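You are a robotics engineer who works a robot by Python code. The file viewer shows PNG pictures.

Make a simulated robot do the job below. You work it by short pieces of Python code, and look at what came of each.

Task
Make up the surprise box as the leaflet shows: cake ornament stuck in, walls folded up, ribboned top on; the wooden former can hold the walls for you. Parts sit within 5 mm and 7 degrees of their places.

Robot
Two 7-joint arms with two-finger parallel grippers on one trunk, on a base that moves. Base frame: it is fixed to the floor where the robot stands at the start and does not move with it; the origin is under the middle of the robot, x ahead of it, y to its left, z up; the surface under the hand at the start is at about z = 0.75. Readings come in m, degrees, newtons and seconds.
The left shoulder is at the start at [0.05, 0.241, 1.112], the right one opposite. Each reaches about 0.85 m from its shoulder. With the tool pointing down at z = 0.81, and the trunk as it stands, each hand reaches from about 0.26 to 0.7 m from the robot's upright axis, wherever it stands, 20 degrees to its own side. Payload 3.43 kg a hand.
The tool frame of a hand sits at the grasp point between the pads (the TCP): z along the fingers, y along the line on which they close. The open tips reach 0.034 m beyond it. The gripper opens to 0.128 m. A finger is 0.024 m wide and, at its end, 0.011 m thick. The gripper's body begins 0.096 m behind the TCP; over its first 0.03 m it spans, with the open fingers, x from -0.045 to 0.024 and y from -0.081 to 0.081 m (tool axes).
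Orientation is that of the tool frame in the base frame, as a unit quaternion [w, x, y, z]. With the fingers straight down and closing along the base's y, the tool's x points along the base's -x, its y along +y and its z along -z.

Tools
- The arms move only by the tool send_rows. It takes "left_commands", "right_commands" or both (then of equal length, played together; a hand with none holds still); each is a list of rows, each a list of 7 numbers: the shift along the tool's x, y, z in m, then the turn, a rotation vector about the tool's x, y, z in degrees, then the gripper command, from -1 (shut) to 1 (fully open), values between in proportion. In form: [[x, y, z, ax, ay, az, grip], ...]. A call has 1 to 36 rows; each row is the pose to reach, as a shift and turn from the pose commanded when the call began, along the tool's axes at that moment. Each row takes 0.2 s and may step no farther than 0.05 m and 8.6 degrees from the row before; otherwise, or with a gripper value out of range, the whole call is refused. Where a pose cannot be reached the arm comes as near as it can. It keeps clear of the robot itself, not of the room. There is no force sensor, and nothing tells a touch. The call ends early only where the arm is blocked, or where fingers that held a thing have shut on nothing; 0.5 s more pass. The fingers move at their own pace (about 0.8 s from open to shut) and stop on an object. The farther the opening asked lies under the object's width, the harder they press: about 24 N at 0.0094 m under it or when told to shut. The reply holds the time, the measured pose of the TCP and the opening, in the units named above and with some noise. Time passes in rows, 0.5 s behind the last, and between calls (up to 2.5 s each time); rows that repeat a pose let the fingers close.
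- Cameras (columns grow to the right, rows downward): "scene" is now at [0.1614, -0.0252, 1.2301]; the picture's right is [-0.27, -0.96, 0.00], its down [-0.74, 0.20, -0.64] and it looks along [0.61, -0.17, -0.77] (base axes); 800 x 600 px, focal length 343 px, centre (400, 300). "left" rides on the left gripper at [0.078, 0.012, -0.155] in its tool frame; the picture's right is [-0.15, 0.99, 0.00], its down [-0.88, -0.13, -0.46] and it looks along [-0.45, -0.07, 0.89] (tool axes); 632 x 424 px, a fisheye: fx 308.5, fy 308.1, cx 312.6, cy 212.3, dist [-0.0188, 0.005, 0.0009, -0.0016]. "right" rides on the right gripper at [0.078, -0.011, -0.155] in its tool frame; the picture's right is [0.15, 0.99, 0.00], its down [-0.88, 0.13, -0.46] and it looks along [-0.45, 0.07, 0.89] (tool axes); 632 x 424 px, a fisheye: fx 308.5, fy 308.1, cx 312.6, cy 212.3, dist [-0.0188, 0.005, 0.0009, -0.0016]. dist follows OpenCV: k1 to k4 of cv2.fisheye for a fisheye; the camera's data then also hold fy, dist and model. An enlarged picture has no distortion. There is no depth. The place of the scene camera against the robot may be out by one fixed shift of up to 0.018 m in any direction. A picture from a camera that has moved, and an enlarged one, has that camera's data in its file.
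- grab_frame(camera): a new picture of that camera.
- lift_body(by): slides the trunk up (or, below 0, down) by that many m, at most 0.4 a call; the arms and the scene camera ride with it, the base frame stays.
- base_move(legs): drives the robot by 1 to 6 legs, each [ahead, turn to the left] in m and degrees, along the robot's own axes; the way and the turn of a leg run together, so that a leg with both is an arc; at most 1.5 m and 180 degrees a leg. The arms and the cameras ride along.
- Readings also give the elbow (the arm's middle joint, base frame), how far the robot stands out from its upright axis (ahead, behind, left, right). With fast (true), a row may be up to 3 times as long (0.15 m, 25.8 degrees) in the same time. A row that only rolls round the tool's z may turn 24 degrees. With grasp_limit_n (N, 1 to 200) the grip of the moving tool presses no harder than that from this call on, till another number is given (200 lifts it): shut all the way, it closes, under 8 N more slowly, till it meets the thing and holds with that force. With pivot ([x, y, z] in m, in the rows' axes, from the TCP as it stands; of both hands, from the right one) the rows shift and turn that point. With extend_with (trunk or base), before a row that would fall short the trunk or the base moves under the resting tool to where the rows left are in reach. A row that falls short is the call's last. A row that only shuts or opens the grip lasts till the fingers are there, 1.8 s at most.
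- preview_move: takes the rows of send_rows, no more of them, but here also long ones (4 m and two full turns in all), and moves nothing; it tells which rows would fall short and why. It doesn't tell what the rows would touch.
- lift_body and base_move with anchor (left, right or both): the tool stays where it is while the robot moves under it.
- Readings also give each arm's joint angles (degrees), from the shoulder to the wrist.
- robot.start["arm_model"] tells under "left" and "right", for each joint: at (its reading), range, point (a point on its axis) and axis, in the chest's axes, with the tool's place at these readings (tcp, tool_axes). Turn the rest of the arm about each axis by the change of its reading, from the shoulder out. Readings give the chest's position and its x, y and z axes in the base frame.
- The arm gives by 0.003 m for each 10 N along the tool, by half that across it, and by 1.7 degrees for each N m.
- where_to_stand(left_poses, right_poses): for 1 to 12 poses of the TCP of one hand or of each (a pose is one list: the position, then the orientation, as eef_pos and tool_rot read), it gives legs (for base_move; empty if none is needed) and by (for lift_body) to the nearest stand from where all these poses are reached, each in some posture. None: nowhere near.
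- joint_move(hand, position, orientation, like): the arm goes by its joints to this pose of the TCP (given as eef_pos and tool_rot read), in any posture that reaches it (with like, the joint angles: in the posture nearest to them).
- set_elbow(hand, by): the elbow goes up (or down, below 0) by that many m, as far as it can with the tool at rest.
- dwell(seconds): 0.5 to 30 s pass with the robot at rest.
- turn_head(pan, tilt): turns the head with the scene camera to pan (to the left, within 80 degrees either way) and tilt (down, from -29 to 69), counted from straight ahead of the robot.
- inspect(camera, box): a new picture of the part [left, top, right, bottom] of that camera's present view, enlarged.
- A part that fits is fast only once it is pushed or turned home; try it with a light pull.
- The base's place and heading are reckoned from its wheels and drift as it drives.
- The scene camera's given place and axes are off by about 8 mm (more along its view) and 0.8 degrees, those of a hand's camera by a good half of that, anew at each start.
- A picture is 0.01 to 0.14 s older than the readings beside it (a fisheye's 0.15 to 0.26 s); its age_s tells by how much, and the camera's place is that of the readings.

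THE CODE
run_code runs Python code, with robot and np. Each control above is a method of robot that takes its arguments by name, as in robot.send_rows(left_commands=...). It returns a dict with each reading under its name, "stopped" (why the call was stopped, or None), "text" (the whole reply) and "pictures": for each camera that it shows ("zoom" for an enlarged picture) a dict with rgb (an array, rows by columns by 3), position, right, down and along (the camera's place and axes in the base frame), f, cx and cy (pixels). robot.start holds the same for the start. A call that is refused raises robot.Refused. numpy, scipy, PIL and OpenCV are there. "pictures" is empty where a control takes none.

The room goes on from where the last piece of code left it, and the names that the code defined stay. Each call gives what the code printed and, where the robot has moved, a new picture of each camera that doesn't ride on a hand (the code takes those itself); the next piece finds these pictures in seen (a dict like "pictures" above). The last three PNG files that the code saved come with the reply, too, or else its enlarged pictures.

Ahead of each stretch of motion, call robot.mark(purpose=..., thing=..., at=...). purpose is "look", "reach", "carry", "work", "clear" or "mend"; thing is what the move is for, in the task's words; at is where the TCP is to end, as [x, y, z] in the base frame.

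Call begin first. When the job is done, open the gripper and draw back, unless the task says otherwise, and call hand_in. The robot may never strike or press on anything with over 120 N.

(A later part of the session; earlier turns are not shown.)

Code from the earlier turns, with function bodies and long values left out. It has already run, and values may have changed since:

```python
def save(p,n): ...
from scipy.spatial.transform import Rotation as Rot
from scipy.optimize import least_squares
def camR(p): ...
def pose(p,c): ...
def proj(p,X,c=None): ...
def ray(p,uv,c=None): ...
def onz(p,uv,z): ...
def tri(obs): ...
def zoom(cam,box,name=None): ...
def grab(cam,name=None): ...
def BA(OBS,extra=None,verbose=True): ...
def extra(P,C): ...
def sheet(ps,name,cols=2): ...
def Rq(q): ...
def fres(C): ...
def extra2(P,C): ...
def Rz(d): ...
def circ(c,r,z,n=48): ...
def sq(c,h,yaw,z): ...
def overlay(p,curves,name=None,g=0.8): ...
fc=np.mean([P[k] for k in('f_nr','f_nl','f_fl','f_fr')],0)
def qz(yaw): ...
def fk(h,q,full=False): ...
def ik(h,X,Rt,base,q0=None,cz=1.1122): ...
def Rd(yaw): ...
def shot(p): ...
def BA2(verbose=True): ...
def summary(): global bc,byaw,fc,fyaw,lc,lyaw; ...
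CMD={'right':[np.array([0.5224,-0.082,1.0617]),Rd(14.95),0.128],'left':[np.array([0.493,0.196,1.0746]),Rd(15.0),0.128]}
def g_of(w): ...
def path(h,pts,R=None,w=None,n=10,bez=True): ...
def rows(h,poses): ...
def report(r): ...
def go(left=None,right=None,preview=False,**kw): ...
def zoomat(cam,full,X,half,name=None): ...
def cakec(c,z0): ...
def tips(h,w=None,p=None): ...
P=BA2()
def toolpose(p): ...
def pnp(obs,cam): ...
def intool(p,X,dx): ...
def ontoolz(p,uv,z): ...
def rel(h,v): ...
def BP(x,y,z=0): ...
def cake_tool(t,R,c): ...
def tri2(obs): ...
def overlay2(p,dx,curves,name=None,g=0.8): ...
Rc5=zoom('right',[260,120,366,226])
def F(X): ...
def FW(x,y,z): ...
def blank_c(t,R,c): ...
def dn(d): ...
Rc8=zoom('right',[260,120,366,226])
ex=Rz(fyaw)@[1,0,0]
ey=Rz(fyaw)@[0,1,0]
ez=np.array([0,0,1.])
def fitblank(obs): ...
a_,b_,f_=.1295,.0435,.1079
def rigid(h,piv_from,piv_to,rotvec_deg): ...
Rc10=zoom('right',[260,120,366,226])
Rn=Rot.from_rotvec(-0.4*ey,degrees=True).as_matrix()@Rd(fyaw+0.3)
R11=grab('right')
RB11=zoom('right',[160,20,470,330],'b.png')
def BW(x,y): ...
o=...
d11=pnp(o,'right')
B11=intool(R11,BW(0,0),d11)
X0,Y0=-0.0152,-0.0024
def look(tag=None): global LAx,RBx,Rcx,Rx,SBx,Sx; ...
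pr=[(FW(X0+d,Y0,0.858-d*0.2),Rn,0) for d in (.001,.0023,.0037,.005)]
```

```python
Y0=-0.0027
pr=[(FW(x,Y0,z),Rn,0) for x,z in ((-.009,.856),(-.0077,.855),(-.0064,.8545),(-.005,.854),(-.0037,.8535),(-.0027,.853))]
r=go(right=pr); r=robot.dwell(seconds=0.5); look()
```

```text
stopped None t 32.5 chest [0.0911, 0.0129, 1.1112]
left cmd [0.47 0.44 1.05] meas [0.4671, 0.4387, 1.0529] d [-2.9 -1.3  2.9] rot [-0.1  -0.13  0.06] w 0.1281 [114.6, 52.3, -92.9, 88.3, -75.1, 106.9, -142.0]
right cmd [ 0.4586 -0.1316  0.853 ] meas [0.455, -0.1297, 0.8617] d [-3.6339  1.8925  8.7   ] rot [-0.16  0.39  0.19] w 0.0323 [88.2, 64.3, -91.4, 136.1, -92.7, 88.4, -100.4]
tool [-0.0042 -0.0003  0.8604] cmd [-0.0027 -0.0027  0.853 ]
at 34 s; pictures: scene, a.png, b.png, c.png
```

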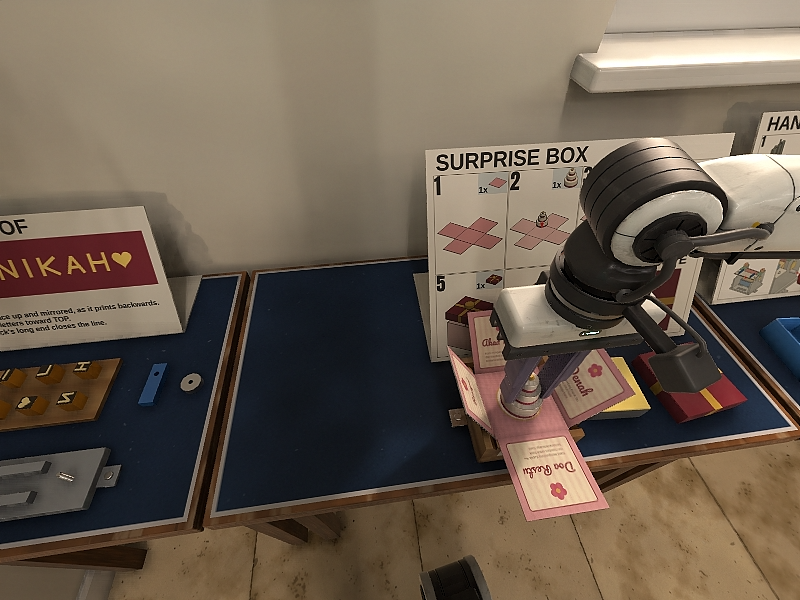

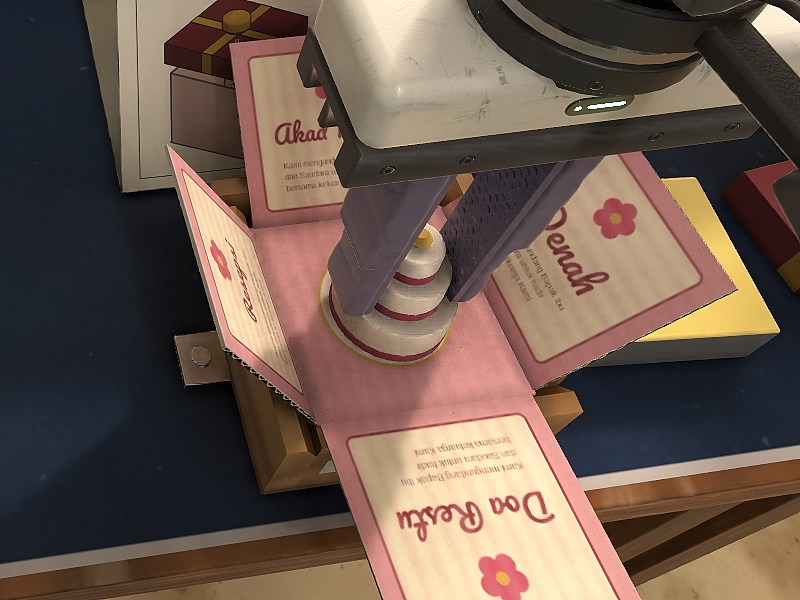

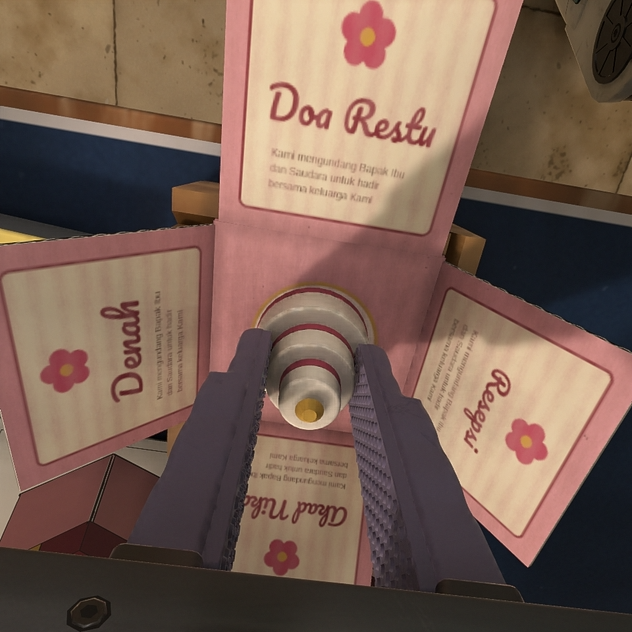

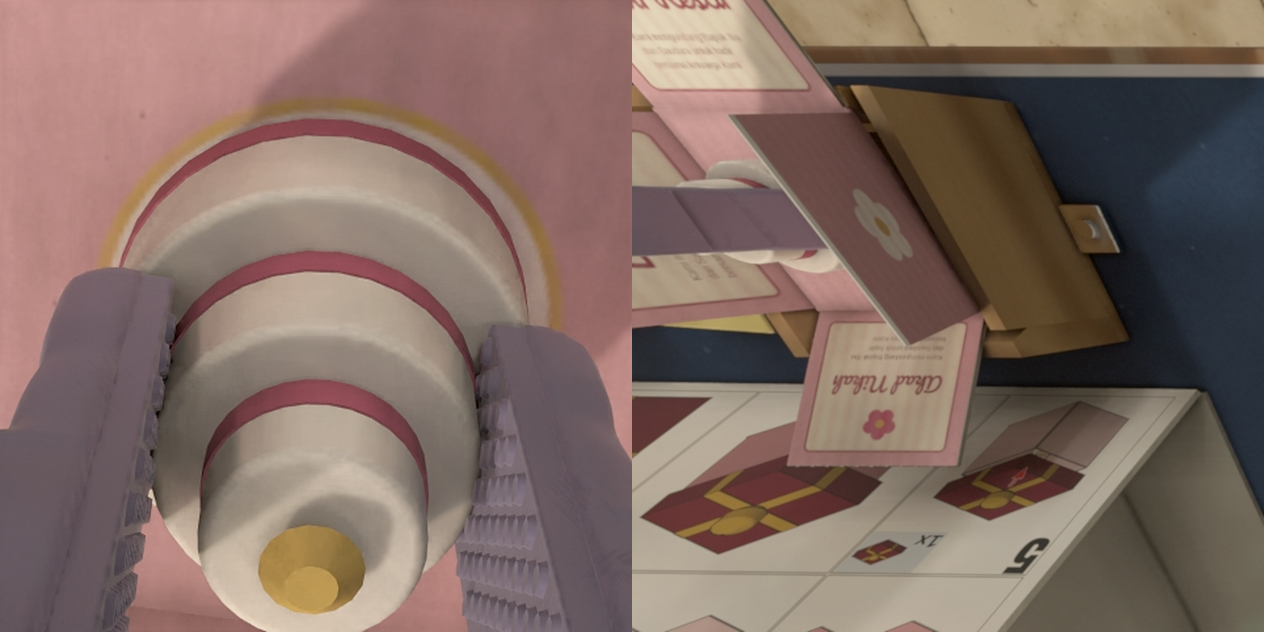

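```python
dd=pnp([(RBx,P['f_nr'],(172,188)),(RBx,P['f_nl'],(485,239))],'right'); ss=pnp([(SBx,P['f_fl'],(209,180)),(SBx,P['f_nl_b'],(261,494)),(SBx,P['f_nl'],(286,453)),(SBx,P['f_nr'],(583,412))],'scene')
ll=pnp([(LAx,P['br_f'],(488,252)),(LAx,P['br_n'],(466,205)),(LAx,P['f_fl'],(387,358)),(LAx,P['f_fr'],(162,357)),(LAx,P['f_nl'],(232,86))],'left')
xx=fitblank([(SBx,ss,'den',(0,-f_),(616,218)),(SBx,ss,'re',(b_,a_),(168,144)),(SBx,ss,'re',(-b_,a_),(226,346)),(SBx,ss,'den',(-b_,-a_),(738,288)),(SBx,ss,'ak',(a_,b_),(230,43)),(SBx,ss,'base',(-.045,.0455),(316,424)),(SBx,ss,'base',(-.045,-.0455),(536,393)),(SBx,ss,'base',(.045,.0455),(249,229)),(SBx,ss,'doa',(-f_,0),(504,578)),
(RBx,dd,'re',(0,f_),(527,442)),(RBx,dd,'den',(0,-f_),(66,370)),(RBx,dd,'ak',(f_,0),(282,556)),(RBx,dd,'doa',(-f_,0),(368,36)),(RBx,dd,'re',(b_,a_),(526,567)),(RBx,dd,'den',(b_,-a_),(19,493)),(RBx,dd,'base',(-.045,.0455),(444,257)),(RBx,dd,'base',(-.045,-.0455),(215,219)),
(LAx,ll,'ak',(f_,0),(247,424)),(LAx,ll,'re',(b_,a_),(275,344)),(LAx,ll,'re',(-b_,a_),(96,115)),(LAx,ll,'ak',(a_,b_),(326,465)),(LAx,ll,'ak',(a_,-b_),(155,464))])
print(intool(Rx,fc,dd))
```

```text
pnp [ 0.1068 -0.6959 -1.3862] [ 0.0392 -0.0056  0.0314] rms 0.33645217910323627
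pnp [0.7416 0.4893 0.2826] [-0.0418  0.0253 -0.0526] rms 0.3121518656455795
pnp [-0.5932 -0.7707  2.0243] [-0.0882  0.0411  0.0894] rms 1.1214457992794231
pos [-0.0069  0.0008  0.8048] rot [-0.54  6.19 -0.32] {'ak': 40.0, 'doa': 4.6, 're': 58.3, 'den': 50.0} rms 0.93
[-0.0054  0.0004  0.0528]
at 34 s; pictures: none, as the robot has not moved
```

```python
pv=rel('right',[0.003,0,0.055]); pr=[]
for a in (.12,.3,.5,.7,.88,1):
    pr.append(rigid('right',pv,pv+a*(0.0052*ex-0.002*ez),-2.5*a*ey))
rr=go(right=pr,preview=True)
r=go(right=pr); r=robot.dwell(seconds=0.5); look()
```

```text
every row is in reach
stopped None t 35.2 chest [0.0912, 0.0129, 1.1112]
left cmd [0.47 0.44 1.05] meas [0.4672, 0.4387, 1.053] d [-2.8 -1.3  3. ] rot [-0.1  -0.13  0.06] w 0.1281 [114.6, 52.3, -92.9, 88.3, -75.1, 106.9, -142.0]
right cmd [ 0.4614 -0.1313  0.8511] meas [0.457, -0.1309, 0.8598] d [-4.4109  0.3533  8.7383] rot [-0.04  1.52  0.08] w 0.0323 [87.7, 64.6, -91.6, 136.8, -94.6, 87.8, -99.9]
tool [-0.004  -0.0019  0.8604] cmd [ 0.0001 -0.0027  0.8511]
at 36 s; pictures: scene, a.png, b.png, c.png
```

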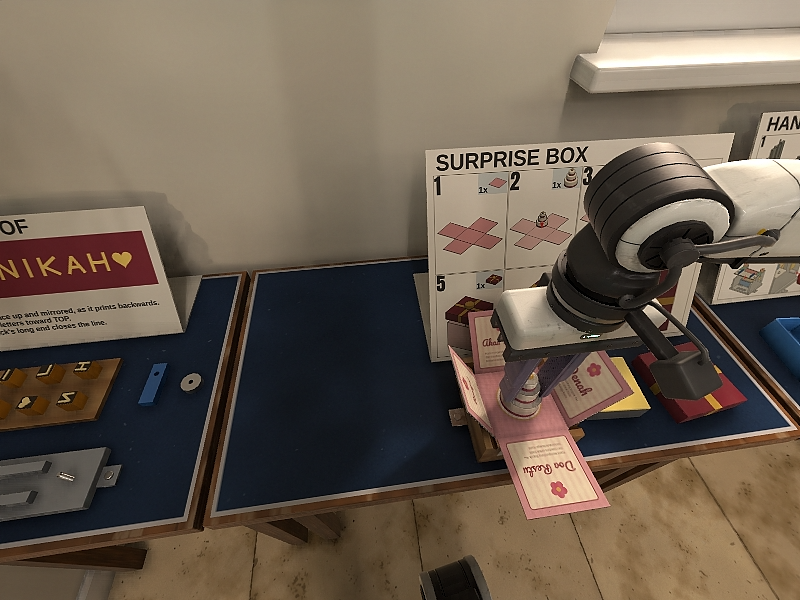

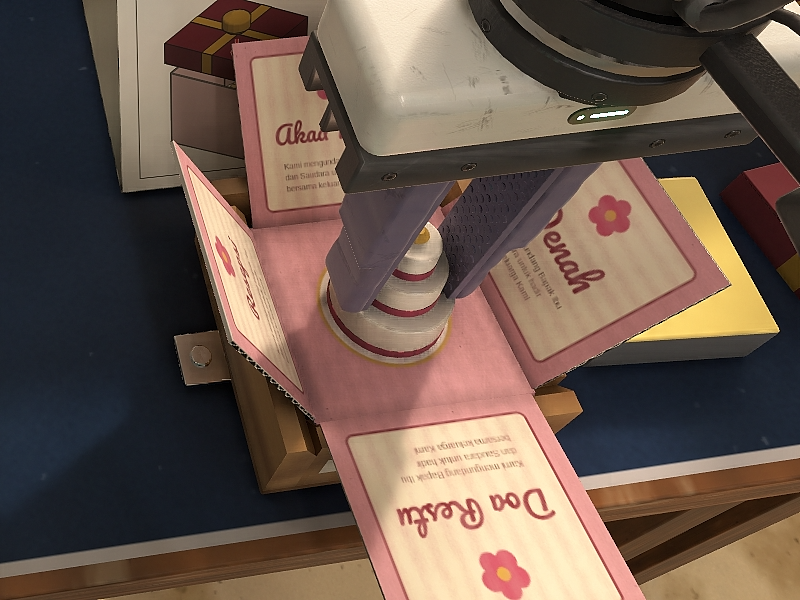

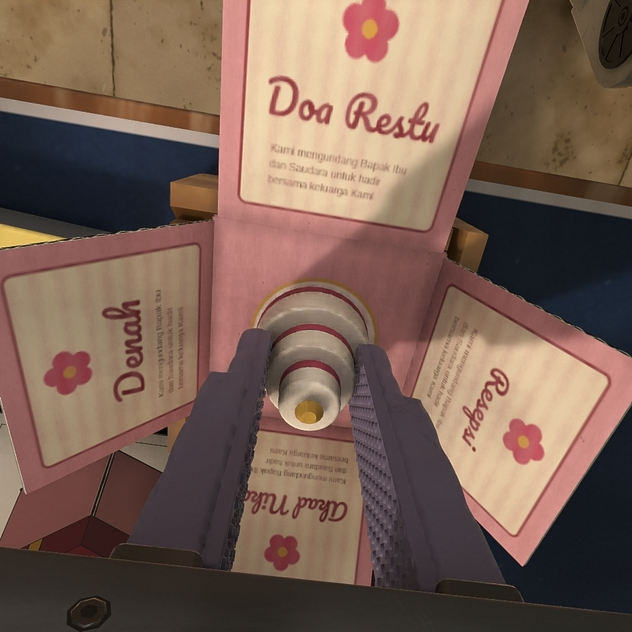

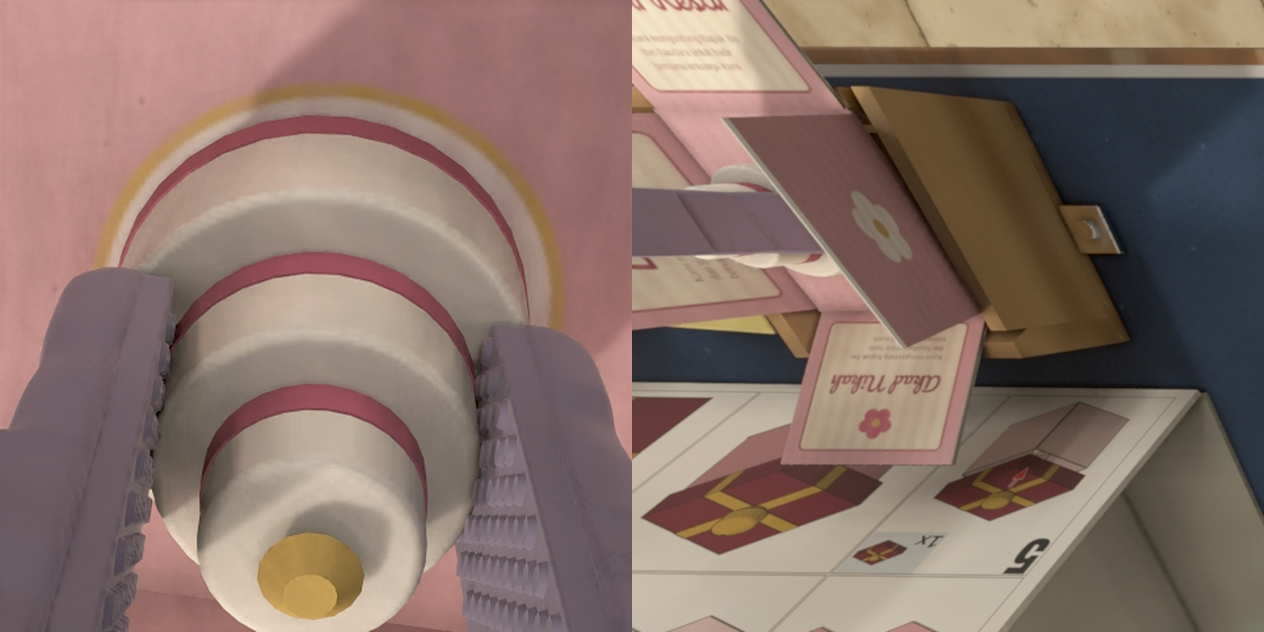

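```python
def redmask(p):
    a=np.asarray(p['rgb']).astype(float); return (a[...,0]/(a[...,1]+1)>1.75)
def bandpts(p,us=range(215,420,12)):
    m=redmask(p); out=[[],[],[]]
    for u in us:
        col=m[:480,u]; idx=np.flatnonzero(np.diff(np.r_[0,col,0].astype(int))).reshape(-1,2); idx=[i for i in idx if i[1]-i[0]>=6]
        for k_ in range(min(3,len(idx))):
            if k_<2 or 235<u<395: out[k_].append((u,(idx[k_][0]+idx[k_][1]-1)/2))
    return out
def toolray(p,uv):
    o,d=ray(p,uv); t,R=toolpose(p); return (o-t)@R,d@R
BANDZ=[.002,.022,.038]; BANDR=[.024,.017,.011]
def cakeres(p,x,top):
    Q=Rot.from_rotvec([x[3],x[4],0],degrees=True).as_matrix(); r=[]
    for k_,pts in enumerate(bandpts_c):
        rr=[]
        for uv in pts:
            o,d=toolray(p,uv); o=(o-x[:3])@Q; d=d@Q; X=o+d*(-BANDZ[k_]-o[2])/d[2]; rr.append(np.hypot(X[0],X[1])-BANDR[k_])
        r.append(np.array(rr))
    o,d=toolray(p,top); o=(o-x[:3])@Q; d=d@Q; X=o+d*(-.0575-o[2])/d[2]; r.append(X[:2]*3)
    return r
bandpts_c=bandpts(Rc5); r0=cakeres(Rc5,np.array([0,.0006,.0565,0,0]),(317,551)); BANDR=[BANDR[i]+r0[i].mean() for i in range(3)]; print(BANDR,[v.std() for v in r0],r0[3])
def fitcake(p,top):
    global bandpts_c
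    bandpts_c=bandpts(p); s=least_squares(lambda x:np.r_[np.concatenate(cakeres(p,x,top))*1e4,x[3]*1,(x[2]-.055)*1e3],np.array([0,.0006,.055,0,0]),x_scale=[.001]*3+[1,1],loss='soft_l1'); print('cake in tool',s.x[:3],s.x[3:].round(2),np.sqrt(np.mean(s.fun**2)).round(2)); return s.x
fitcake(Rc5,(317,551));fitcake(Rc8,(314,562));fitcake(Rc10,(314,558));ck=fitcake(Rcx,(311,599))
dd=pnp([(RBx,P['f_nr'],(170,182)),(RBx,P['f_nl'],(488,235))],'right')
xx=fitblank([(SBx,ss,'den',(0,-f_),(610,215)),(SBx,ss,'re',(b_,a_),(174,141)),(SBx,ss,'re',(-b_,a_),(233,342)),(SBx,ss,'den',(-b_,-a_),(731,284)),(SBx,ss,'ak',(a_,b_),(232,43)),(SBx,ss,'base',(-.045,.0455),(316,423)),(SBx,ss,'base',(-.045,-.0455),(535,392)),(SBx,ss,'base',(.045,.0455),(249,229)),(SBx,ss,'doa',(-f_,0),(506,574)),
(RBx,dd,'re',(0,f_),(524,441)),(RBx,dd,'den',(0,-f_),(69,373)),(RBx,dd,'ak',(f_,0),(282,552)),(RBx,dd,'doa',(-f_,0),(370,29)),(RBx,dd,'re',(b_,a_),(522,567)),(RBx,dd,'den',(b_,-a_),(24,494)),(RBx,dd,'base',(-.045,.0455),(447,253)),(RBx,dd,'base',(-.045,-.0455),(213,215))])
print(intool(Rx,fc,dd), 'blank centre in tool',intool(Rx,FW(*xx[:3]),dd))
a=zoom('scene',[470,410,560,478],'a.png'); b=zoom('scene',[472,360,592,450],'b.png')
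```

```text
[np.float64(0.023760100321718047), np.float64(0.01670643837287158), np.float64(0.010292803311191546)] [np.float64(6.673442098826931e-05), np.float64(7.825675767734196e-05), np.float64(0.0001358659043828302), np.float64(6.948513412100444e-05)] [-0.0002 -0.0003]
cake in tool [0.0002 0.0004 0.0555] [ 0.05 -0.24] 0.61
cake in tool [0.0009 0.0004 0.0552] [-0.1   1.41] 0.6
cake in tool [0.0006 0.0005 0.0551] [-0.26  0.73] 0.58
cake in tool [0.0032 0.0003 0.0549] [0.24 7.74] 0.79
pnp [ 1.5139 -0.3974 -0.3424] [ 0.0165  0.0688 -0.0184] rms 0.29182289278891926
pos [-0.0066  0.0009  0.8047] rot [-0.15  6.09 -0.17] {'ak': 42.3, 'doa': 6.7, 're': 59.8, 'den': 52.4} rms 0.89
[-0.0033  0.0002  0.0521] blank centre in tool [0.0033 0.0012 0.0557]
at 36 s; pictures: a.png, b.png
```

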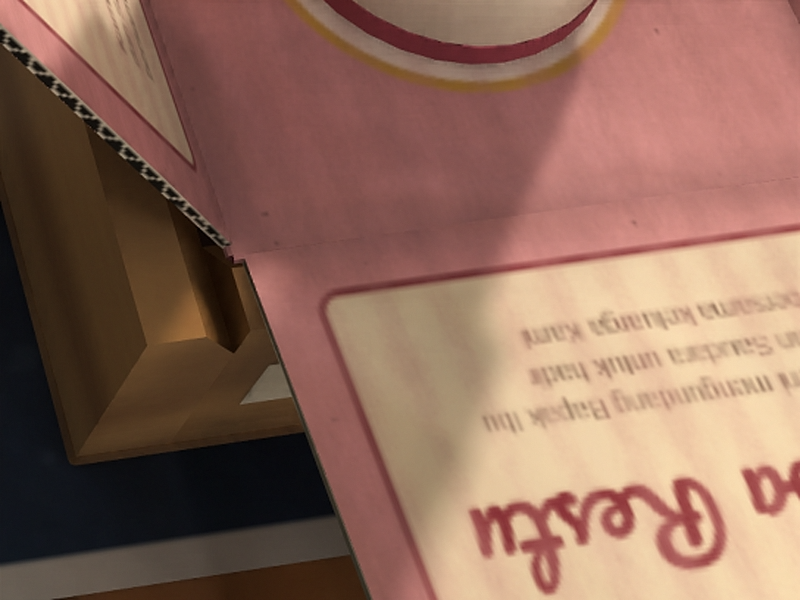

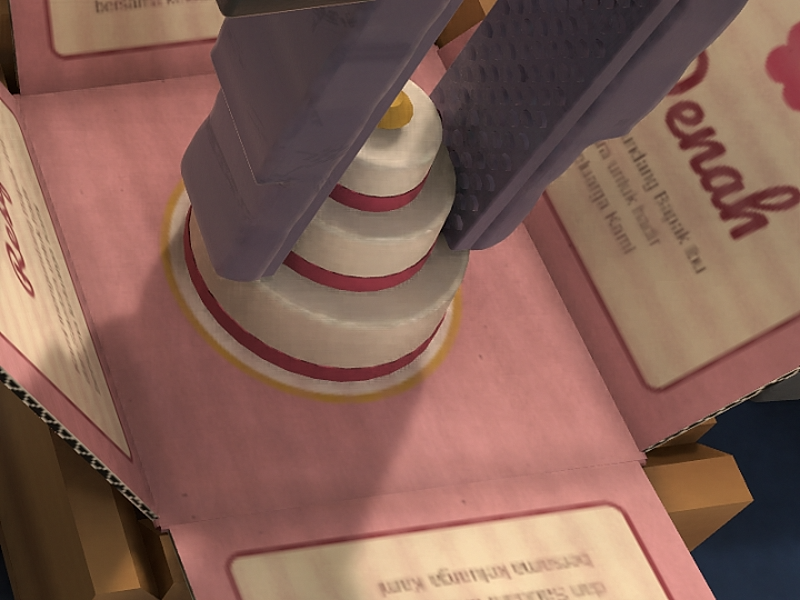

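```python
def Rp(pitch): return Rot.from_rotvec(pitch*ey,degrees=True).as_matrix()@Rd(fyaw+0.3)
Y0=-0.0025
pr=[(FW(x,Y0,z),Rp(pt),0) for x,z,pt in ((-.0018,.8522,-2.8),(-.0038,.8545,-3.2),(-.0052,.857,-4.1),(-.0062,.859,-5.0),(-.0066,.8603,-5.7),(-.0066,.8606,-6.0))]
rr=go(right=pr,preview=True)
if 'every row is in reach' in rr['text']:
    r=go(right=pr); r=robot.dwell(seconds=0.5); look()
```

```text
every row is in reach
stopped None t 37.1 chest [0.0916, 0.0128, 1.1125]
left cmd [0.47 0.44 1.05] meas [0.469, 0.4389, 1.0543] d [-1.  -1.1  4.3] rot [0.   0.   0.06] w 0.1281 [114.7, 52.3, -92.9, 88.2, -75.0, 106.9, -142.1]
right cmd [ 0.4547 -0.1319  0.8606] meas [0.4542, -0.1307, 0.8614] d [-0.5385  1.167   0.8   ] rot [-0.01  0.14 -0.03] w 0.0323 [88.0, 65.6, -91.5, 141.3, -98.9, 88.0, -96.4]
tool [-0.0075 -0.0015  0.8632] cmd [-0.0066 -0.0025  0.8606]
at 39 s; pictures: scene, a.png, b.png, c.png
```

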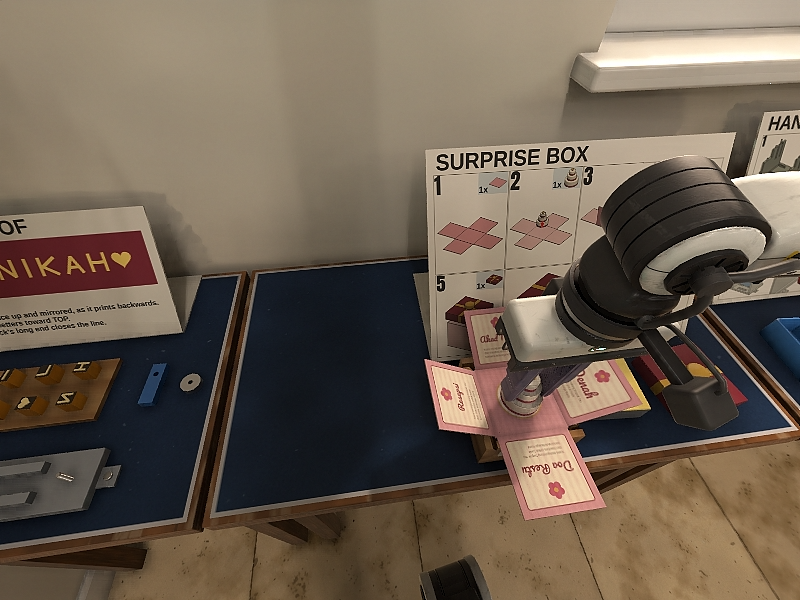

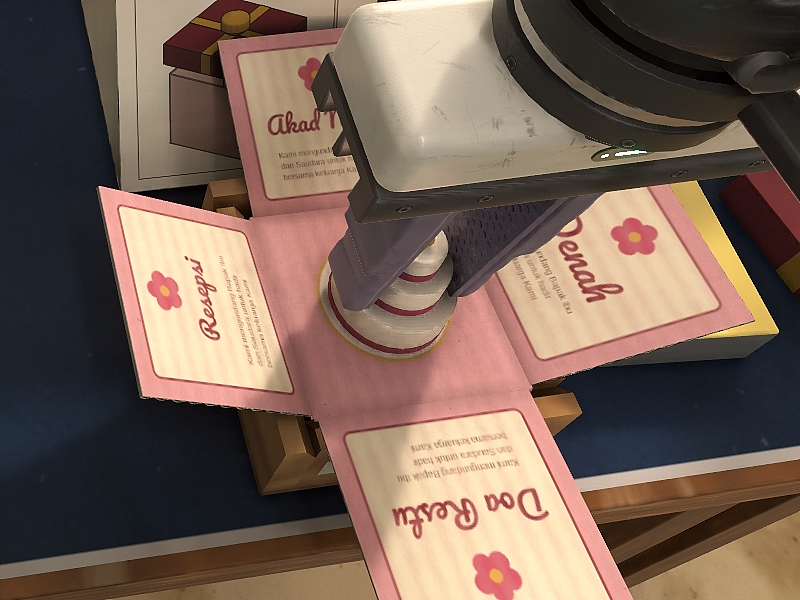

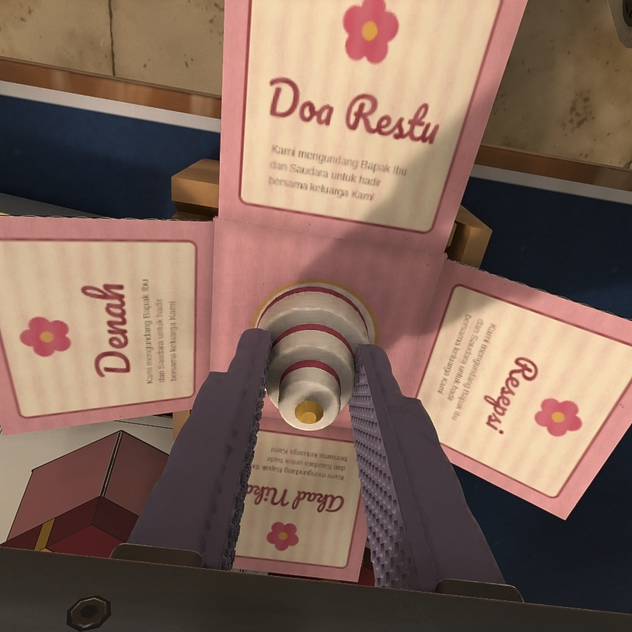

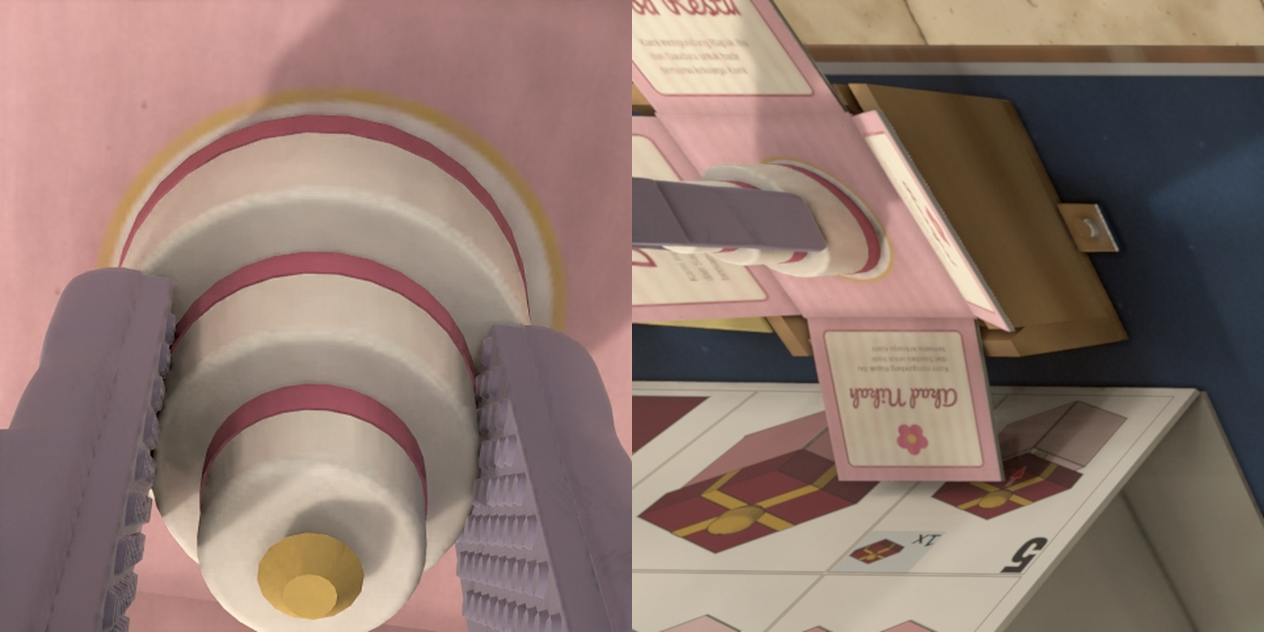

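```python
dd=pnp([(RBx,P['f_nr'],(171,177)),(RBx,P['f_nl'],(493,230))],'right'); ss=pnp([(SBx,P['f_fl'],(208,182)),(SBx,P['f_nl_b'],(261,495)),(SBx,P['f_nl'],(286,455)),(SBx,P['f_nr'],(582,414))],'scene')
xx=fitblank([(SBx,ss,'den',(0,-f_),(635,236)),(SBx,ss,'re',(0,f_),(164,290)),(SBx,ss,'re',(b_,a_),(97,186)),(SBx,ss,'re',(-b_,a_),(140,396)),(SBx,ss,'den',(-b_,-a_),(754,320)),(SBx,ss,'ak',(a_,b_),(218,41)),(SBx,ss,'base',(-.045,.0455),(314,419)),(SBx,ss,'base',(-.045,-.0455),(533,388)),(SBx,ss,'base',(.045,.0455),(249,219)),(SBx,ss,'doa',(-f_,0),(498,575)),
(RBx,dd,'re',(0,f_),(559,417)),(RBx,dd,'den',(0,-f_),(46,337)),(RBx,dd,'ak',(f_,0),(283,536)),(RBx,dd,'doa',(-f_,0),(370,31)),(RBx,dd,'re',(b_,a_),(564,520)),(RBx,dd,'ak',(a_,b_),(359,582)),(RBx,dd,'base',(-.045,.0455),(447,254)),(RBx,dd,'base',(-.045,-.0455),(213,216))])
print(intool(Rx,fc,dd), 'blank centre in tool',intool(Rx,FW(*xx[:3]),dd))
```

```text
pnp [0.4261 0.4919 0.3213] [-0.0198  0.0009  0.038 ] rms 0.23005876538816605
pnp [ 0.3537  0.0886 -0.2693] [-0.0316  0.0284 -0.0268] rms 0.49917632263426676
pos [-0.0038  0.0008  0.8077] rot [-0.03  2.47 -0.11] {'ak': 22.0, 'doa': 4.8, 're': 31.5, 'den': 26.3} rms 0.85
[-0.0013  0.001   0.0551] blank centre in tool [0.0026 0.0018 0.0555]
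at 39 s; pictures: none, as the robot has not moved
```

```python
Y0=-0.003
pr=[(FW(x,Y0,z),Rp(pt),0) for x,z,pt in ((-.0058,.8606,-6),(-.0046,.8603,-6.1),(-.0036,.8595,-6.3),(-.0033,.858,-6.5),(-.0033,.8555,-6.6),(-.0034,.853,-6.7),(-.0035,.850,-6.7),(-.0035,.847,-6.7),(-.0035,.845,-6.7))]
rr=go(right=pr,preview=True)
if 'every row is in reach' in rr['text']:
    r=go(right=pr); look()
```

```text
every row is in reach
stopped None t 44.0 chest [0.0908, 0.0127, 1.1126]
left cmd [0.47 0.44 1.05] meas [0.4679, 0.4375, 1.0521] d [-2.1 -2.5  2.1] rot [-0.1  -0.13  0.06] w 0.1281 [114.6, 52.3, -92.9, 88.3, -75.1, 106.8, -142.0]
right cmd [ 0.4579 -0.132   0.845 ] meas [0.4583, -0.1322, 0.854] d [ 0.4238 -0.2127  9.    ] rot [ 0.1  -0.64  0.09] w 0.0323 [86.3, 66.0, -92.4, 141.6, -102.6, 86.6, -96.3]
tool [-0.0041 -0.0025  0.8544] cmd [-0.0035 -0.003   0.845 ]
at 44 s; pictures: scene, a.png, b.png, c.png
```

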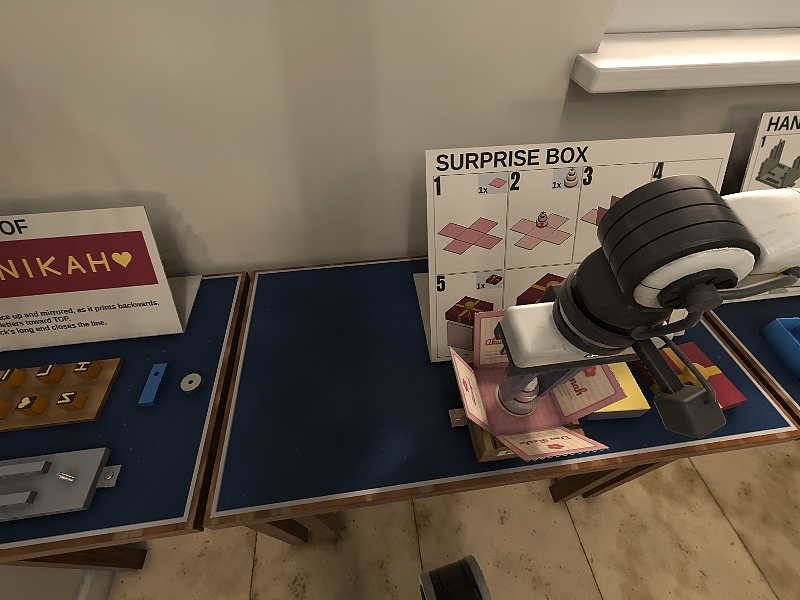

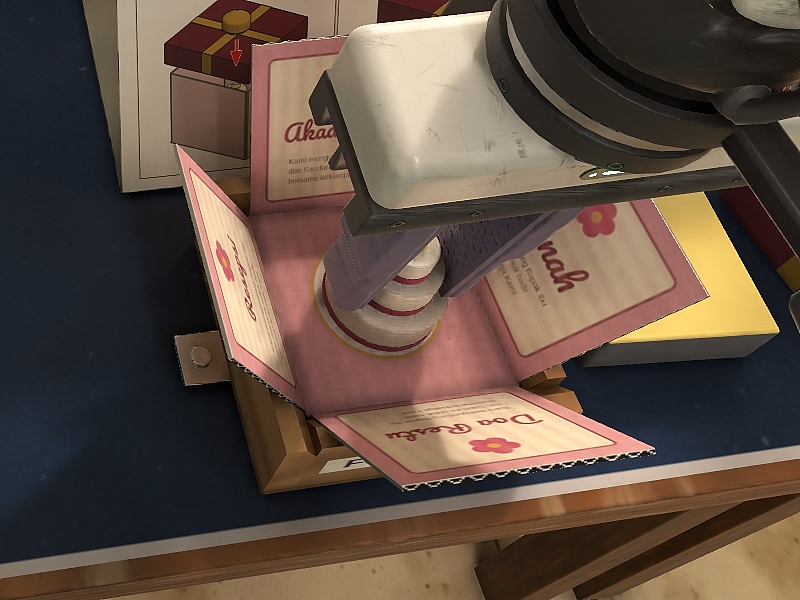

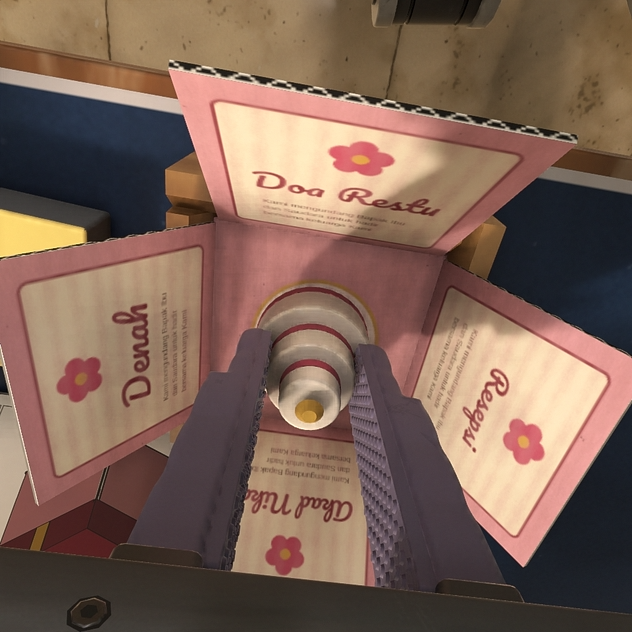

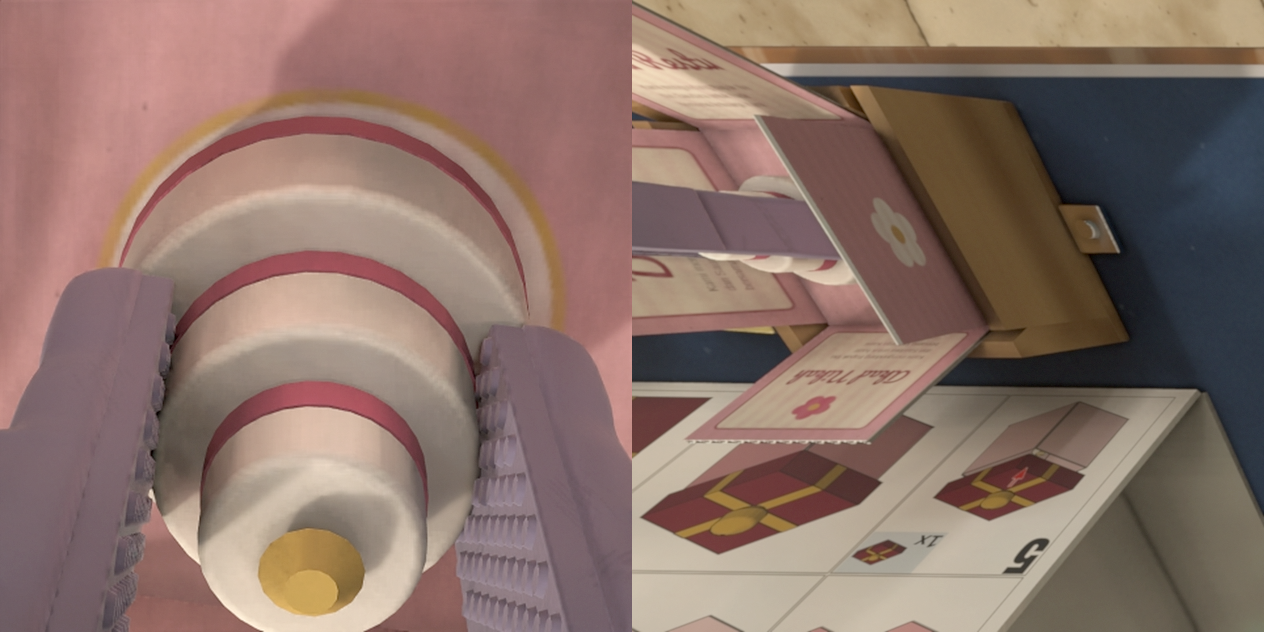

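```python
pr=[(FW(-0.003,Y0,z),Rp(-6.7),0) for z in (.8435,.8415,.8393,.837,.835)]
r=go(right=pr); look()
```

```text
stopped None t 45.3 chest [0.0892, 0.0127, 1.1125]
left cmd [0.47 0.44 1.05] meas [0.4661, 0.4384, 1.0535] d [-3.9 -1.6  3.5] rot [ 0.03 -0.23  0.06] w 0.1281 [114.6, 52.3, -92.9, 88.4, -75.1, 106.8, -142.0]
right cmd [ 0.4584 -0.1319  0.835 ] meas [0.4584, -0.1317, 0.8537] d [ 0.0275  0.2267 18.7   ] rot [ 0.1  -0.64  0.2 ] w 0.0323 [85.9, 66.0, -92.4, 141.4, -103.0, 86.6, -96.5]
tool [-0.004  -0.0029  0.8525] cmd [-0.003 -0.003  0.835]
at 45 s; pictures: scene, a.png, b.png, c.png
```

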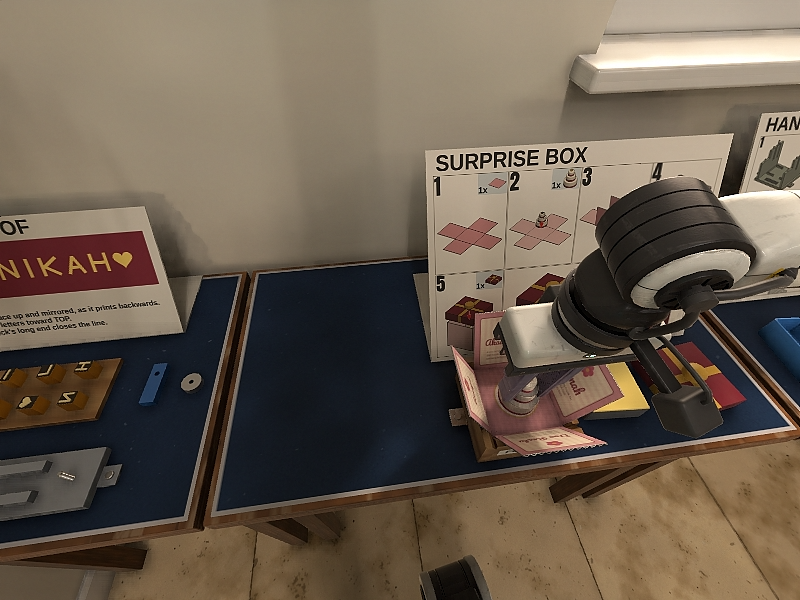

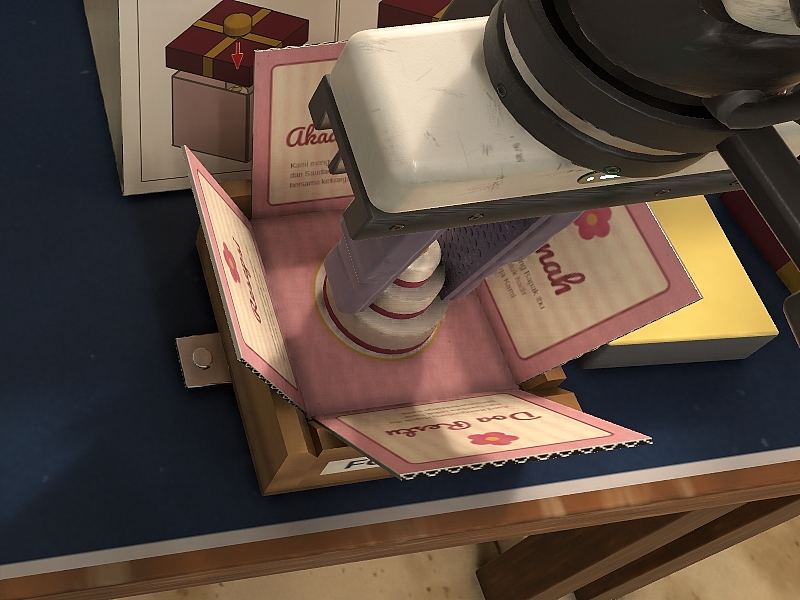

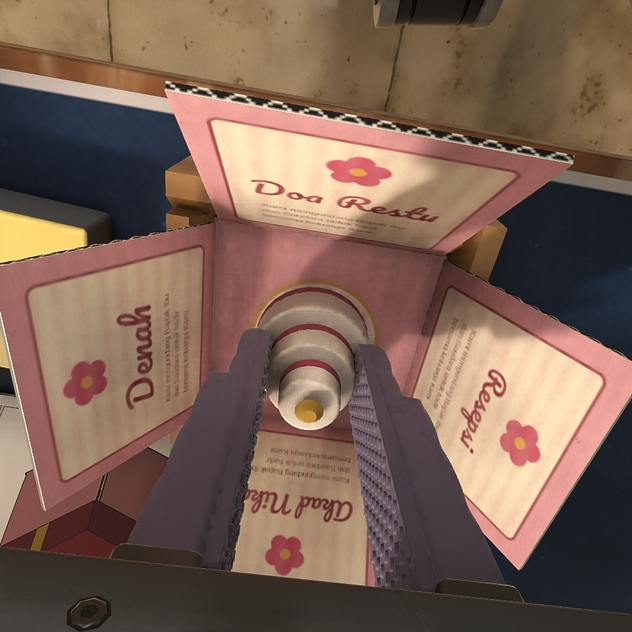

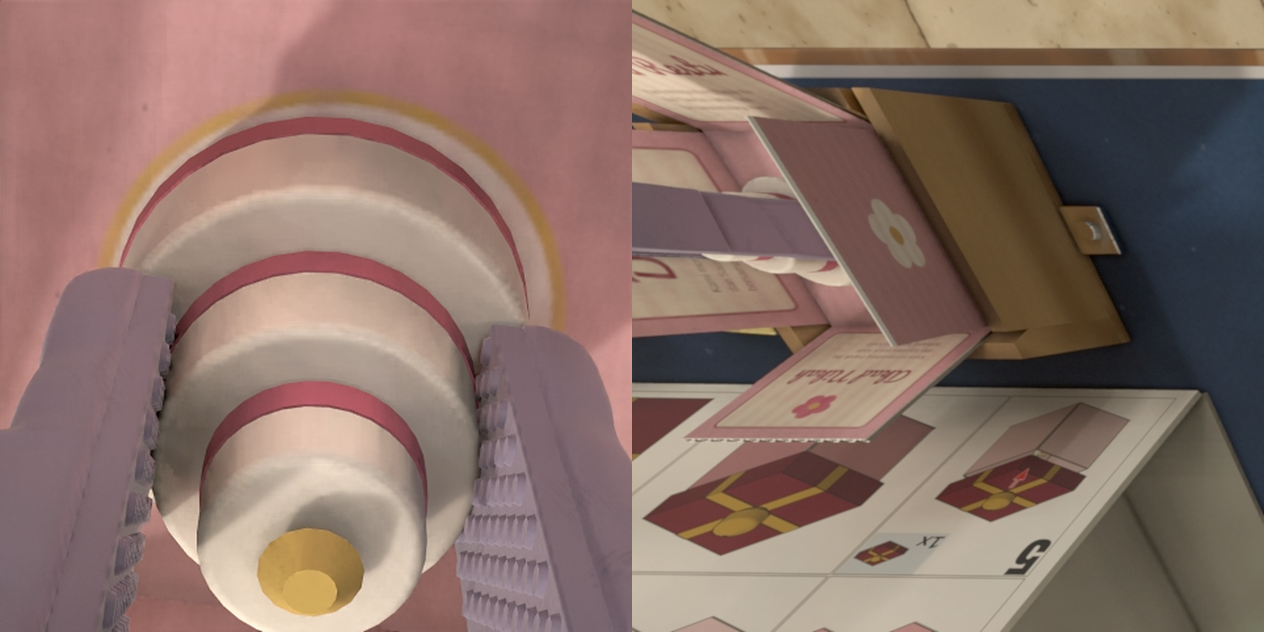

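```python
pr=[(FW(-0.003,Y0,z),Rp(-6.7),0) for z in (.834,.8327,.8313,.830)]
r=go(right=pr); look()
```

```text
stopped None t 46.2 chest [0.0888, 0.0127, 1.1124]
left cmd [0.47 0.44 1.05] meas [0.4657, 0.4385, 1.0537] d [-4.3 -1.5  3.7] rot [ 0.03 -0.23  0.06] w 0.1281 [114.6, 52.3, -92.9, 88.4, -75.1, 106.8, -142.0]
right cmd [ 0.4584 -0.1319  0.83  ] meas [0.4583, -0.1316, 0.8534] d [-0.0725  0.3267 23.4   ] rot [-0.02 -0.65  0.2 ] w 0.0323 [85.7, 65.8, -92.4, 141.4, -103.2, 86.7, -96.3]
tool [-0.0031 -0.0021  0.8313] cmd [-0.003 -0.003  0.83 ]
at 47 s; pictures: scene, a.png, b.png, c.png
```

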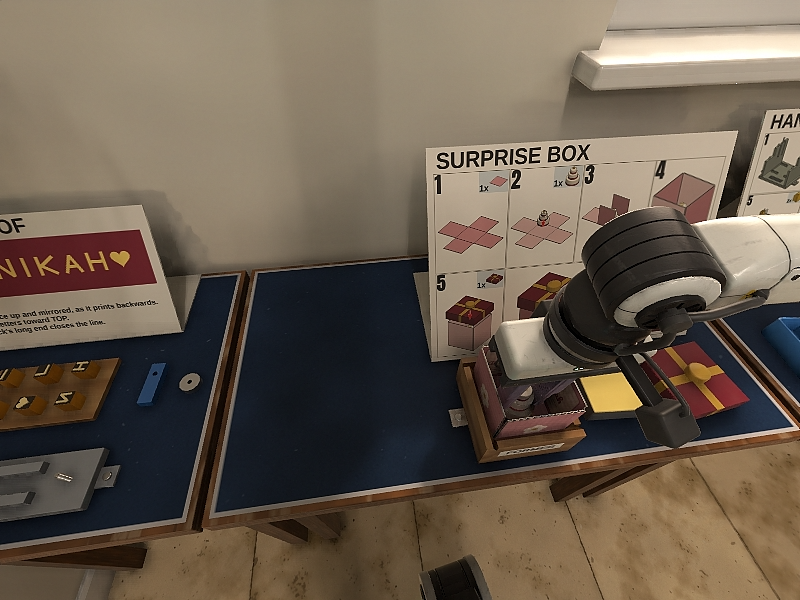

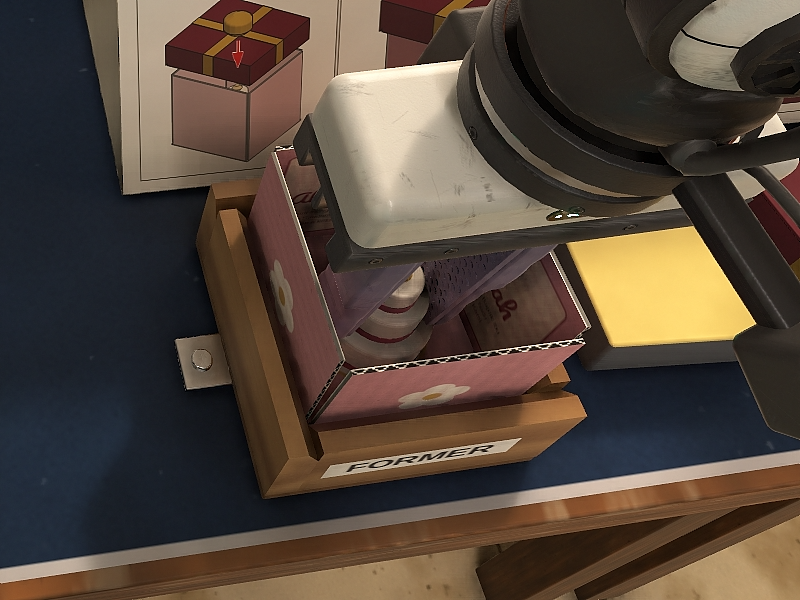

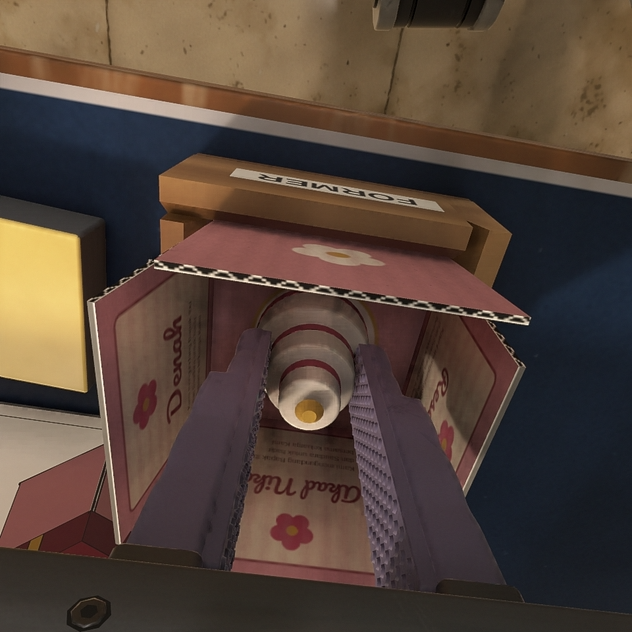

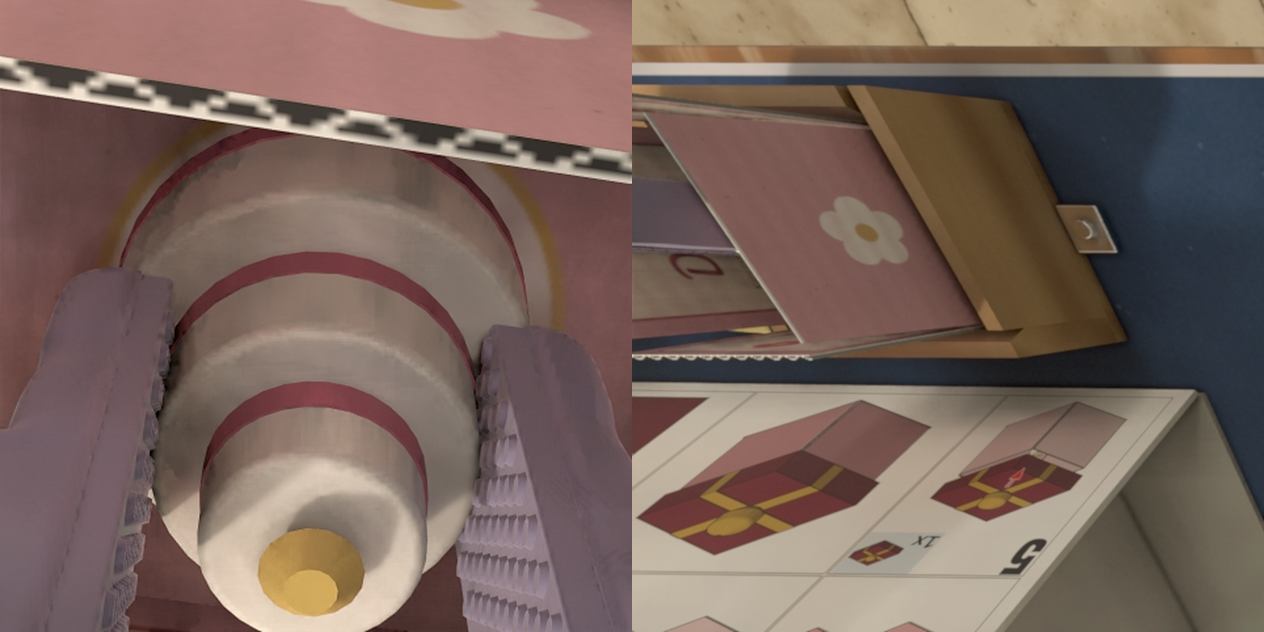

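```python
robot.mark(purpose='work',thing='box walls and cake ornament',at=[float(v) for v in FW(-0.003,Y0,0.814)])
pr=[(FW(-0.003,-0.0028,z),Rp(-6.8),0) for z in (.828,.8235,.819,.815,.812,.8095,.8075,.8075,.8075)]
r=go(right=pr); look(); SB20,RB20,Rc20,LA20=SBx,RBx,Rcx,LAx
```

```text
stopped None t 48.5 chest [0.091, 0.0137, 1.1117]
left cmd [0.47 0.44 1.05] meas [0.4686, 0.4384, 1.0525] d [-1.4 -1.6  2.5] rot [ 0.01 -0.11  0.06] w 0.1281 [114.6, 52.3, -92.9, 88.3, -75.1, 106.8, -142.0]
right cmd [ 0.4583 -0.1317  0.8075] meas [0.459, -0.1313, 0.8124] d [0.6517 0.4282 4.9   ] rot [-0.07  0.13  0.2 ] w 0.0323 [82.0, 64.9, -97.8, 139.5, -110.4, 82.2, -95.8]
tool [-0.0046 -0.003   0.8135] cmd [-0.003  -0.0028  0.8075]
at 49 s; pictures: scene, a.png, b.png, c.png
```

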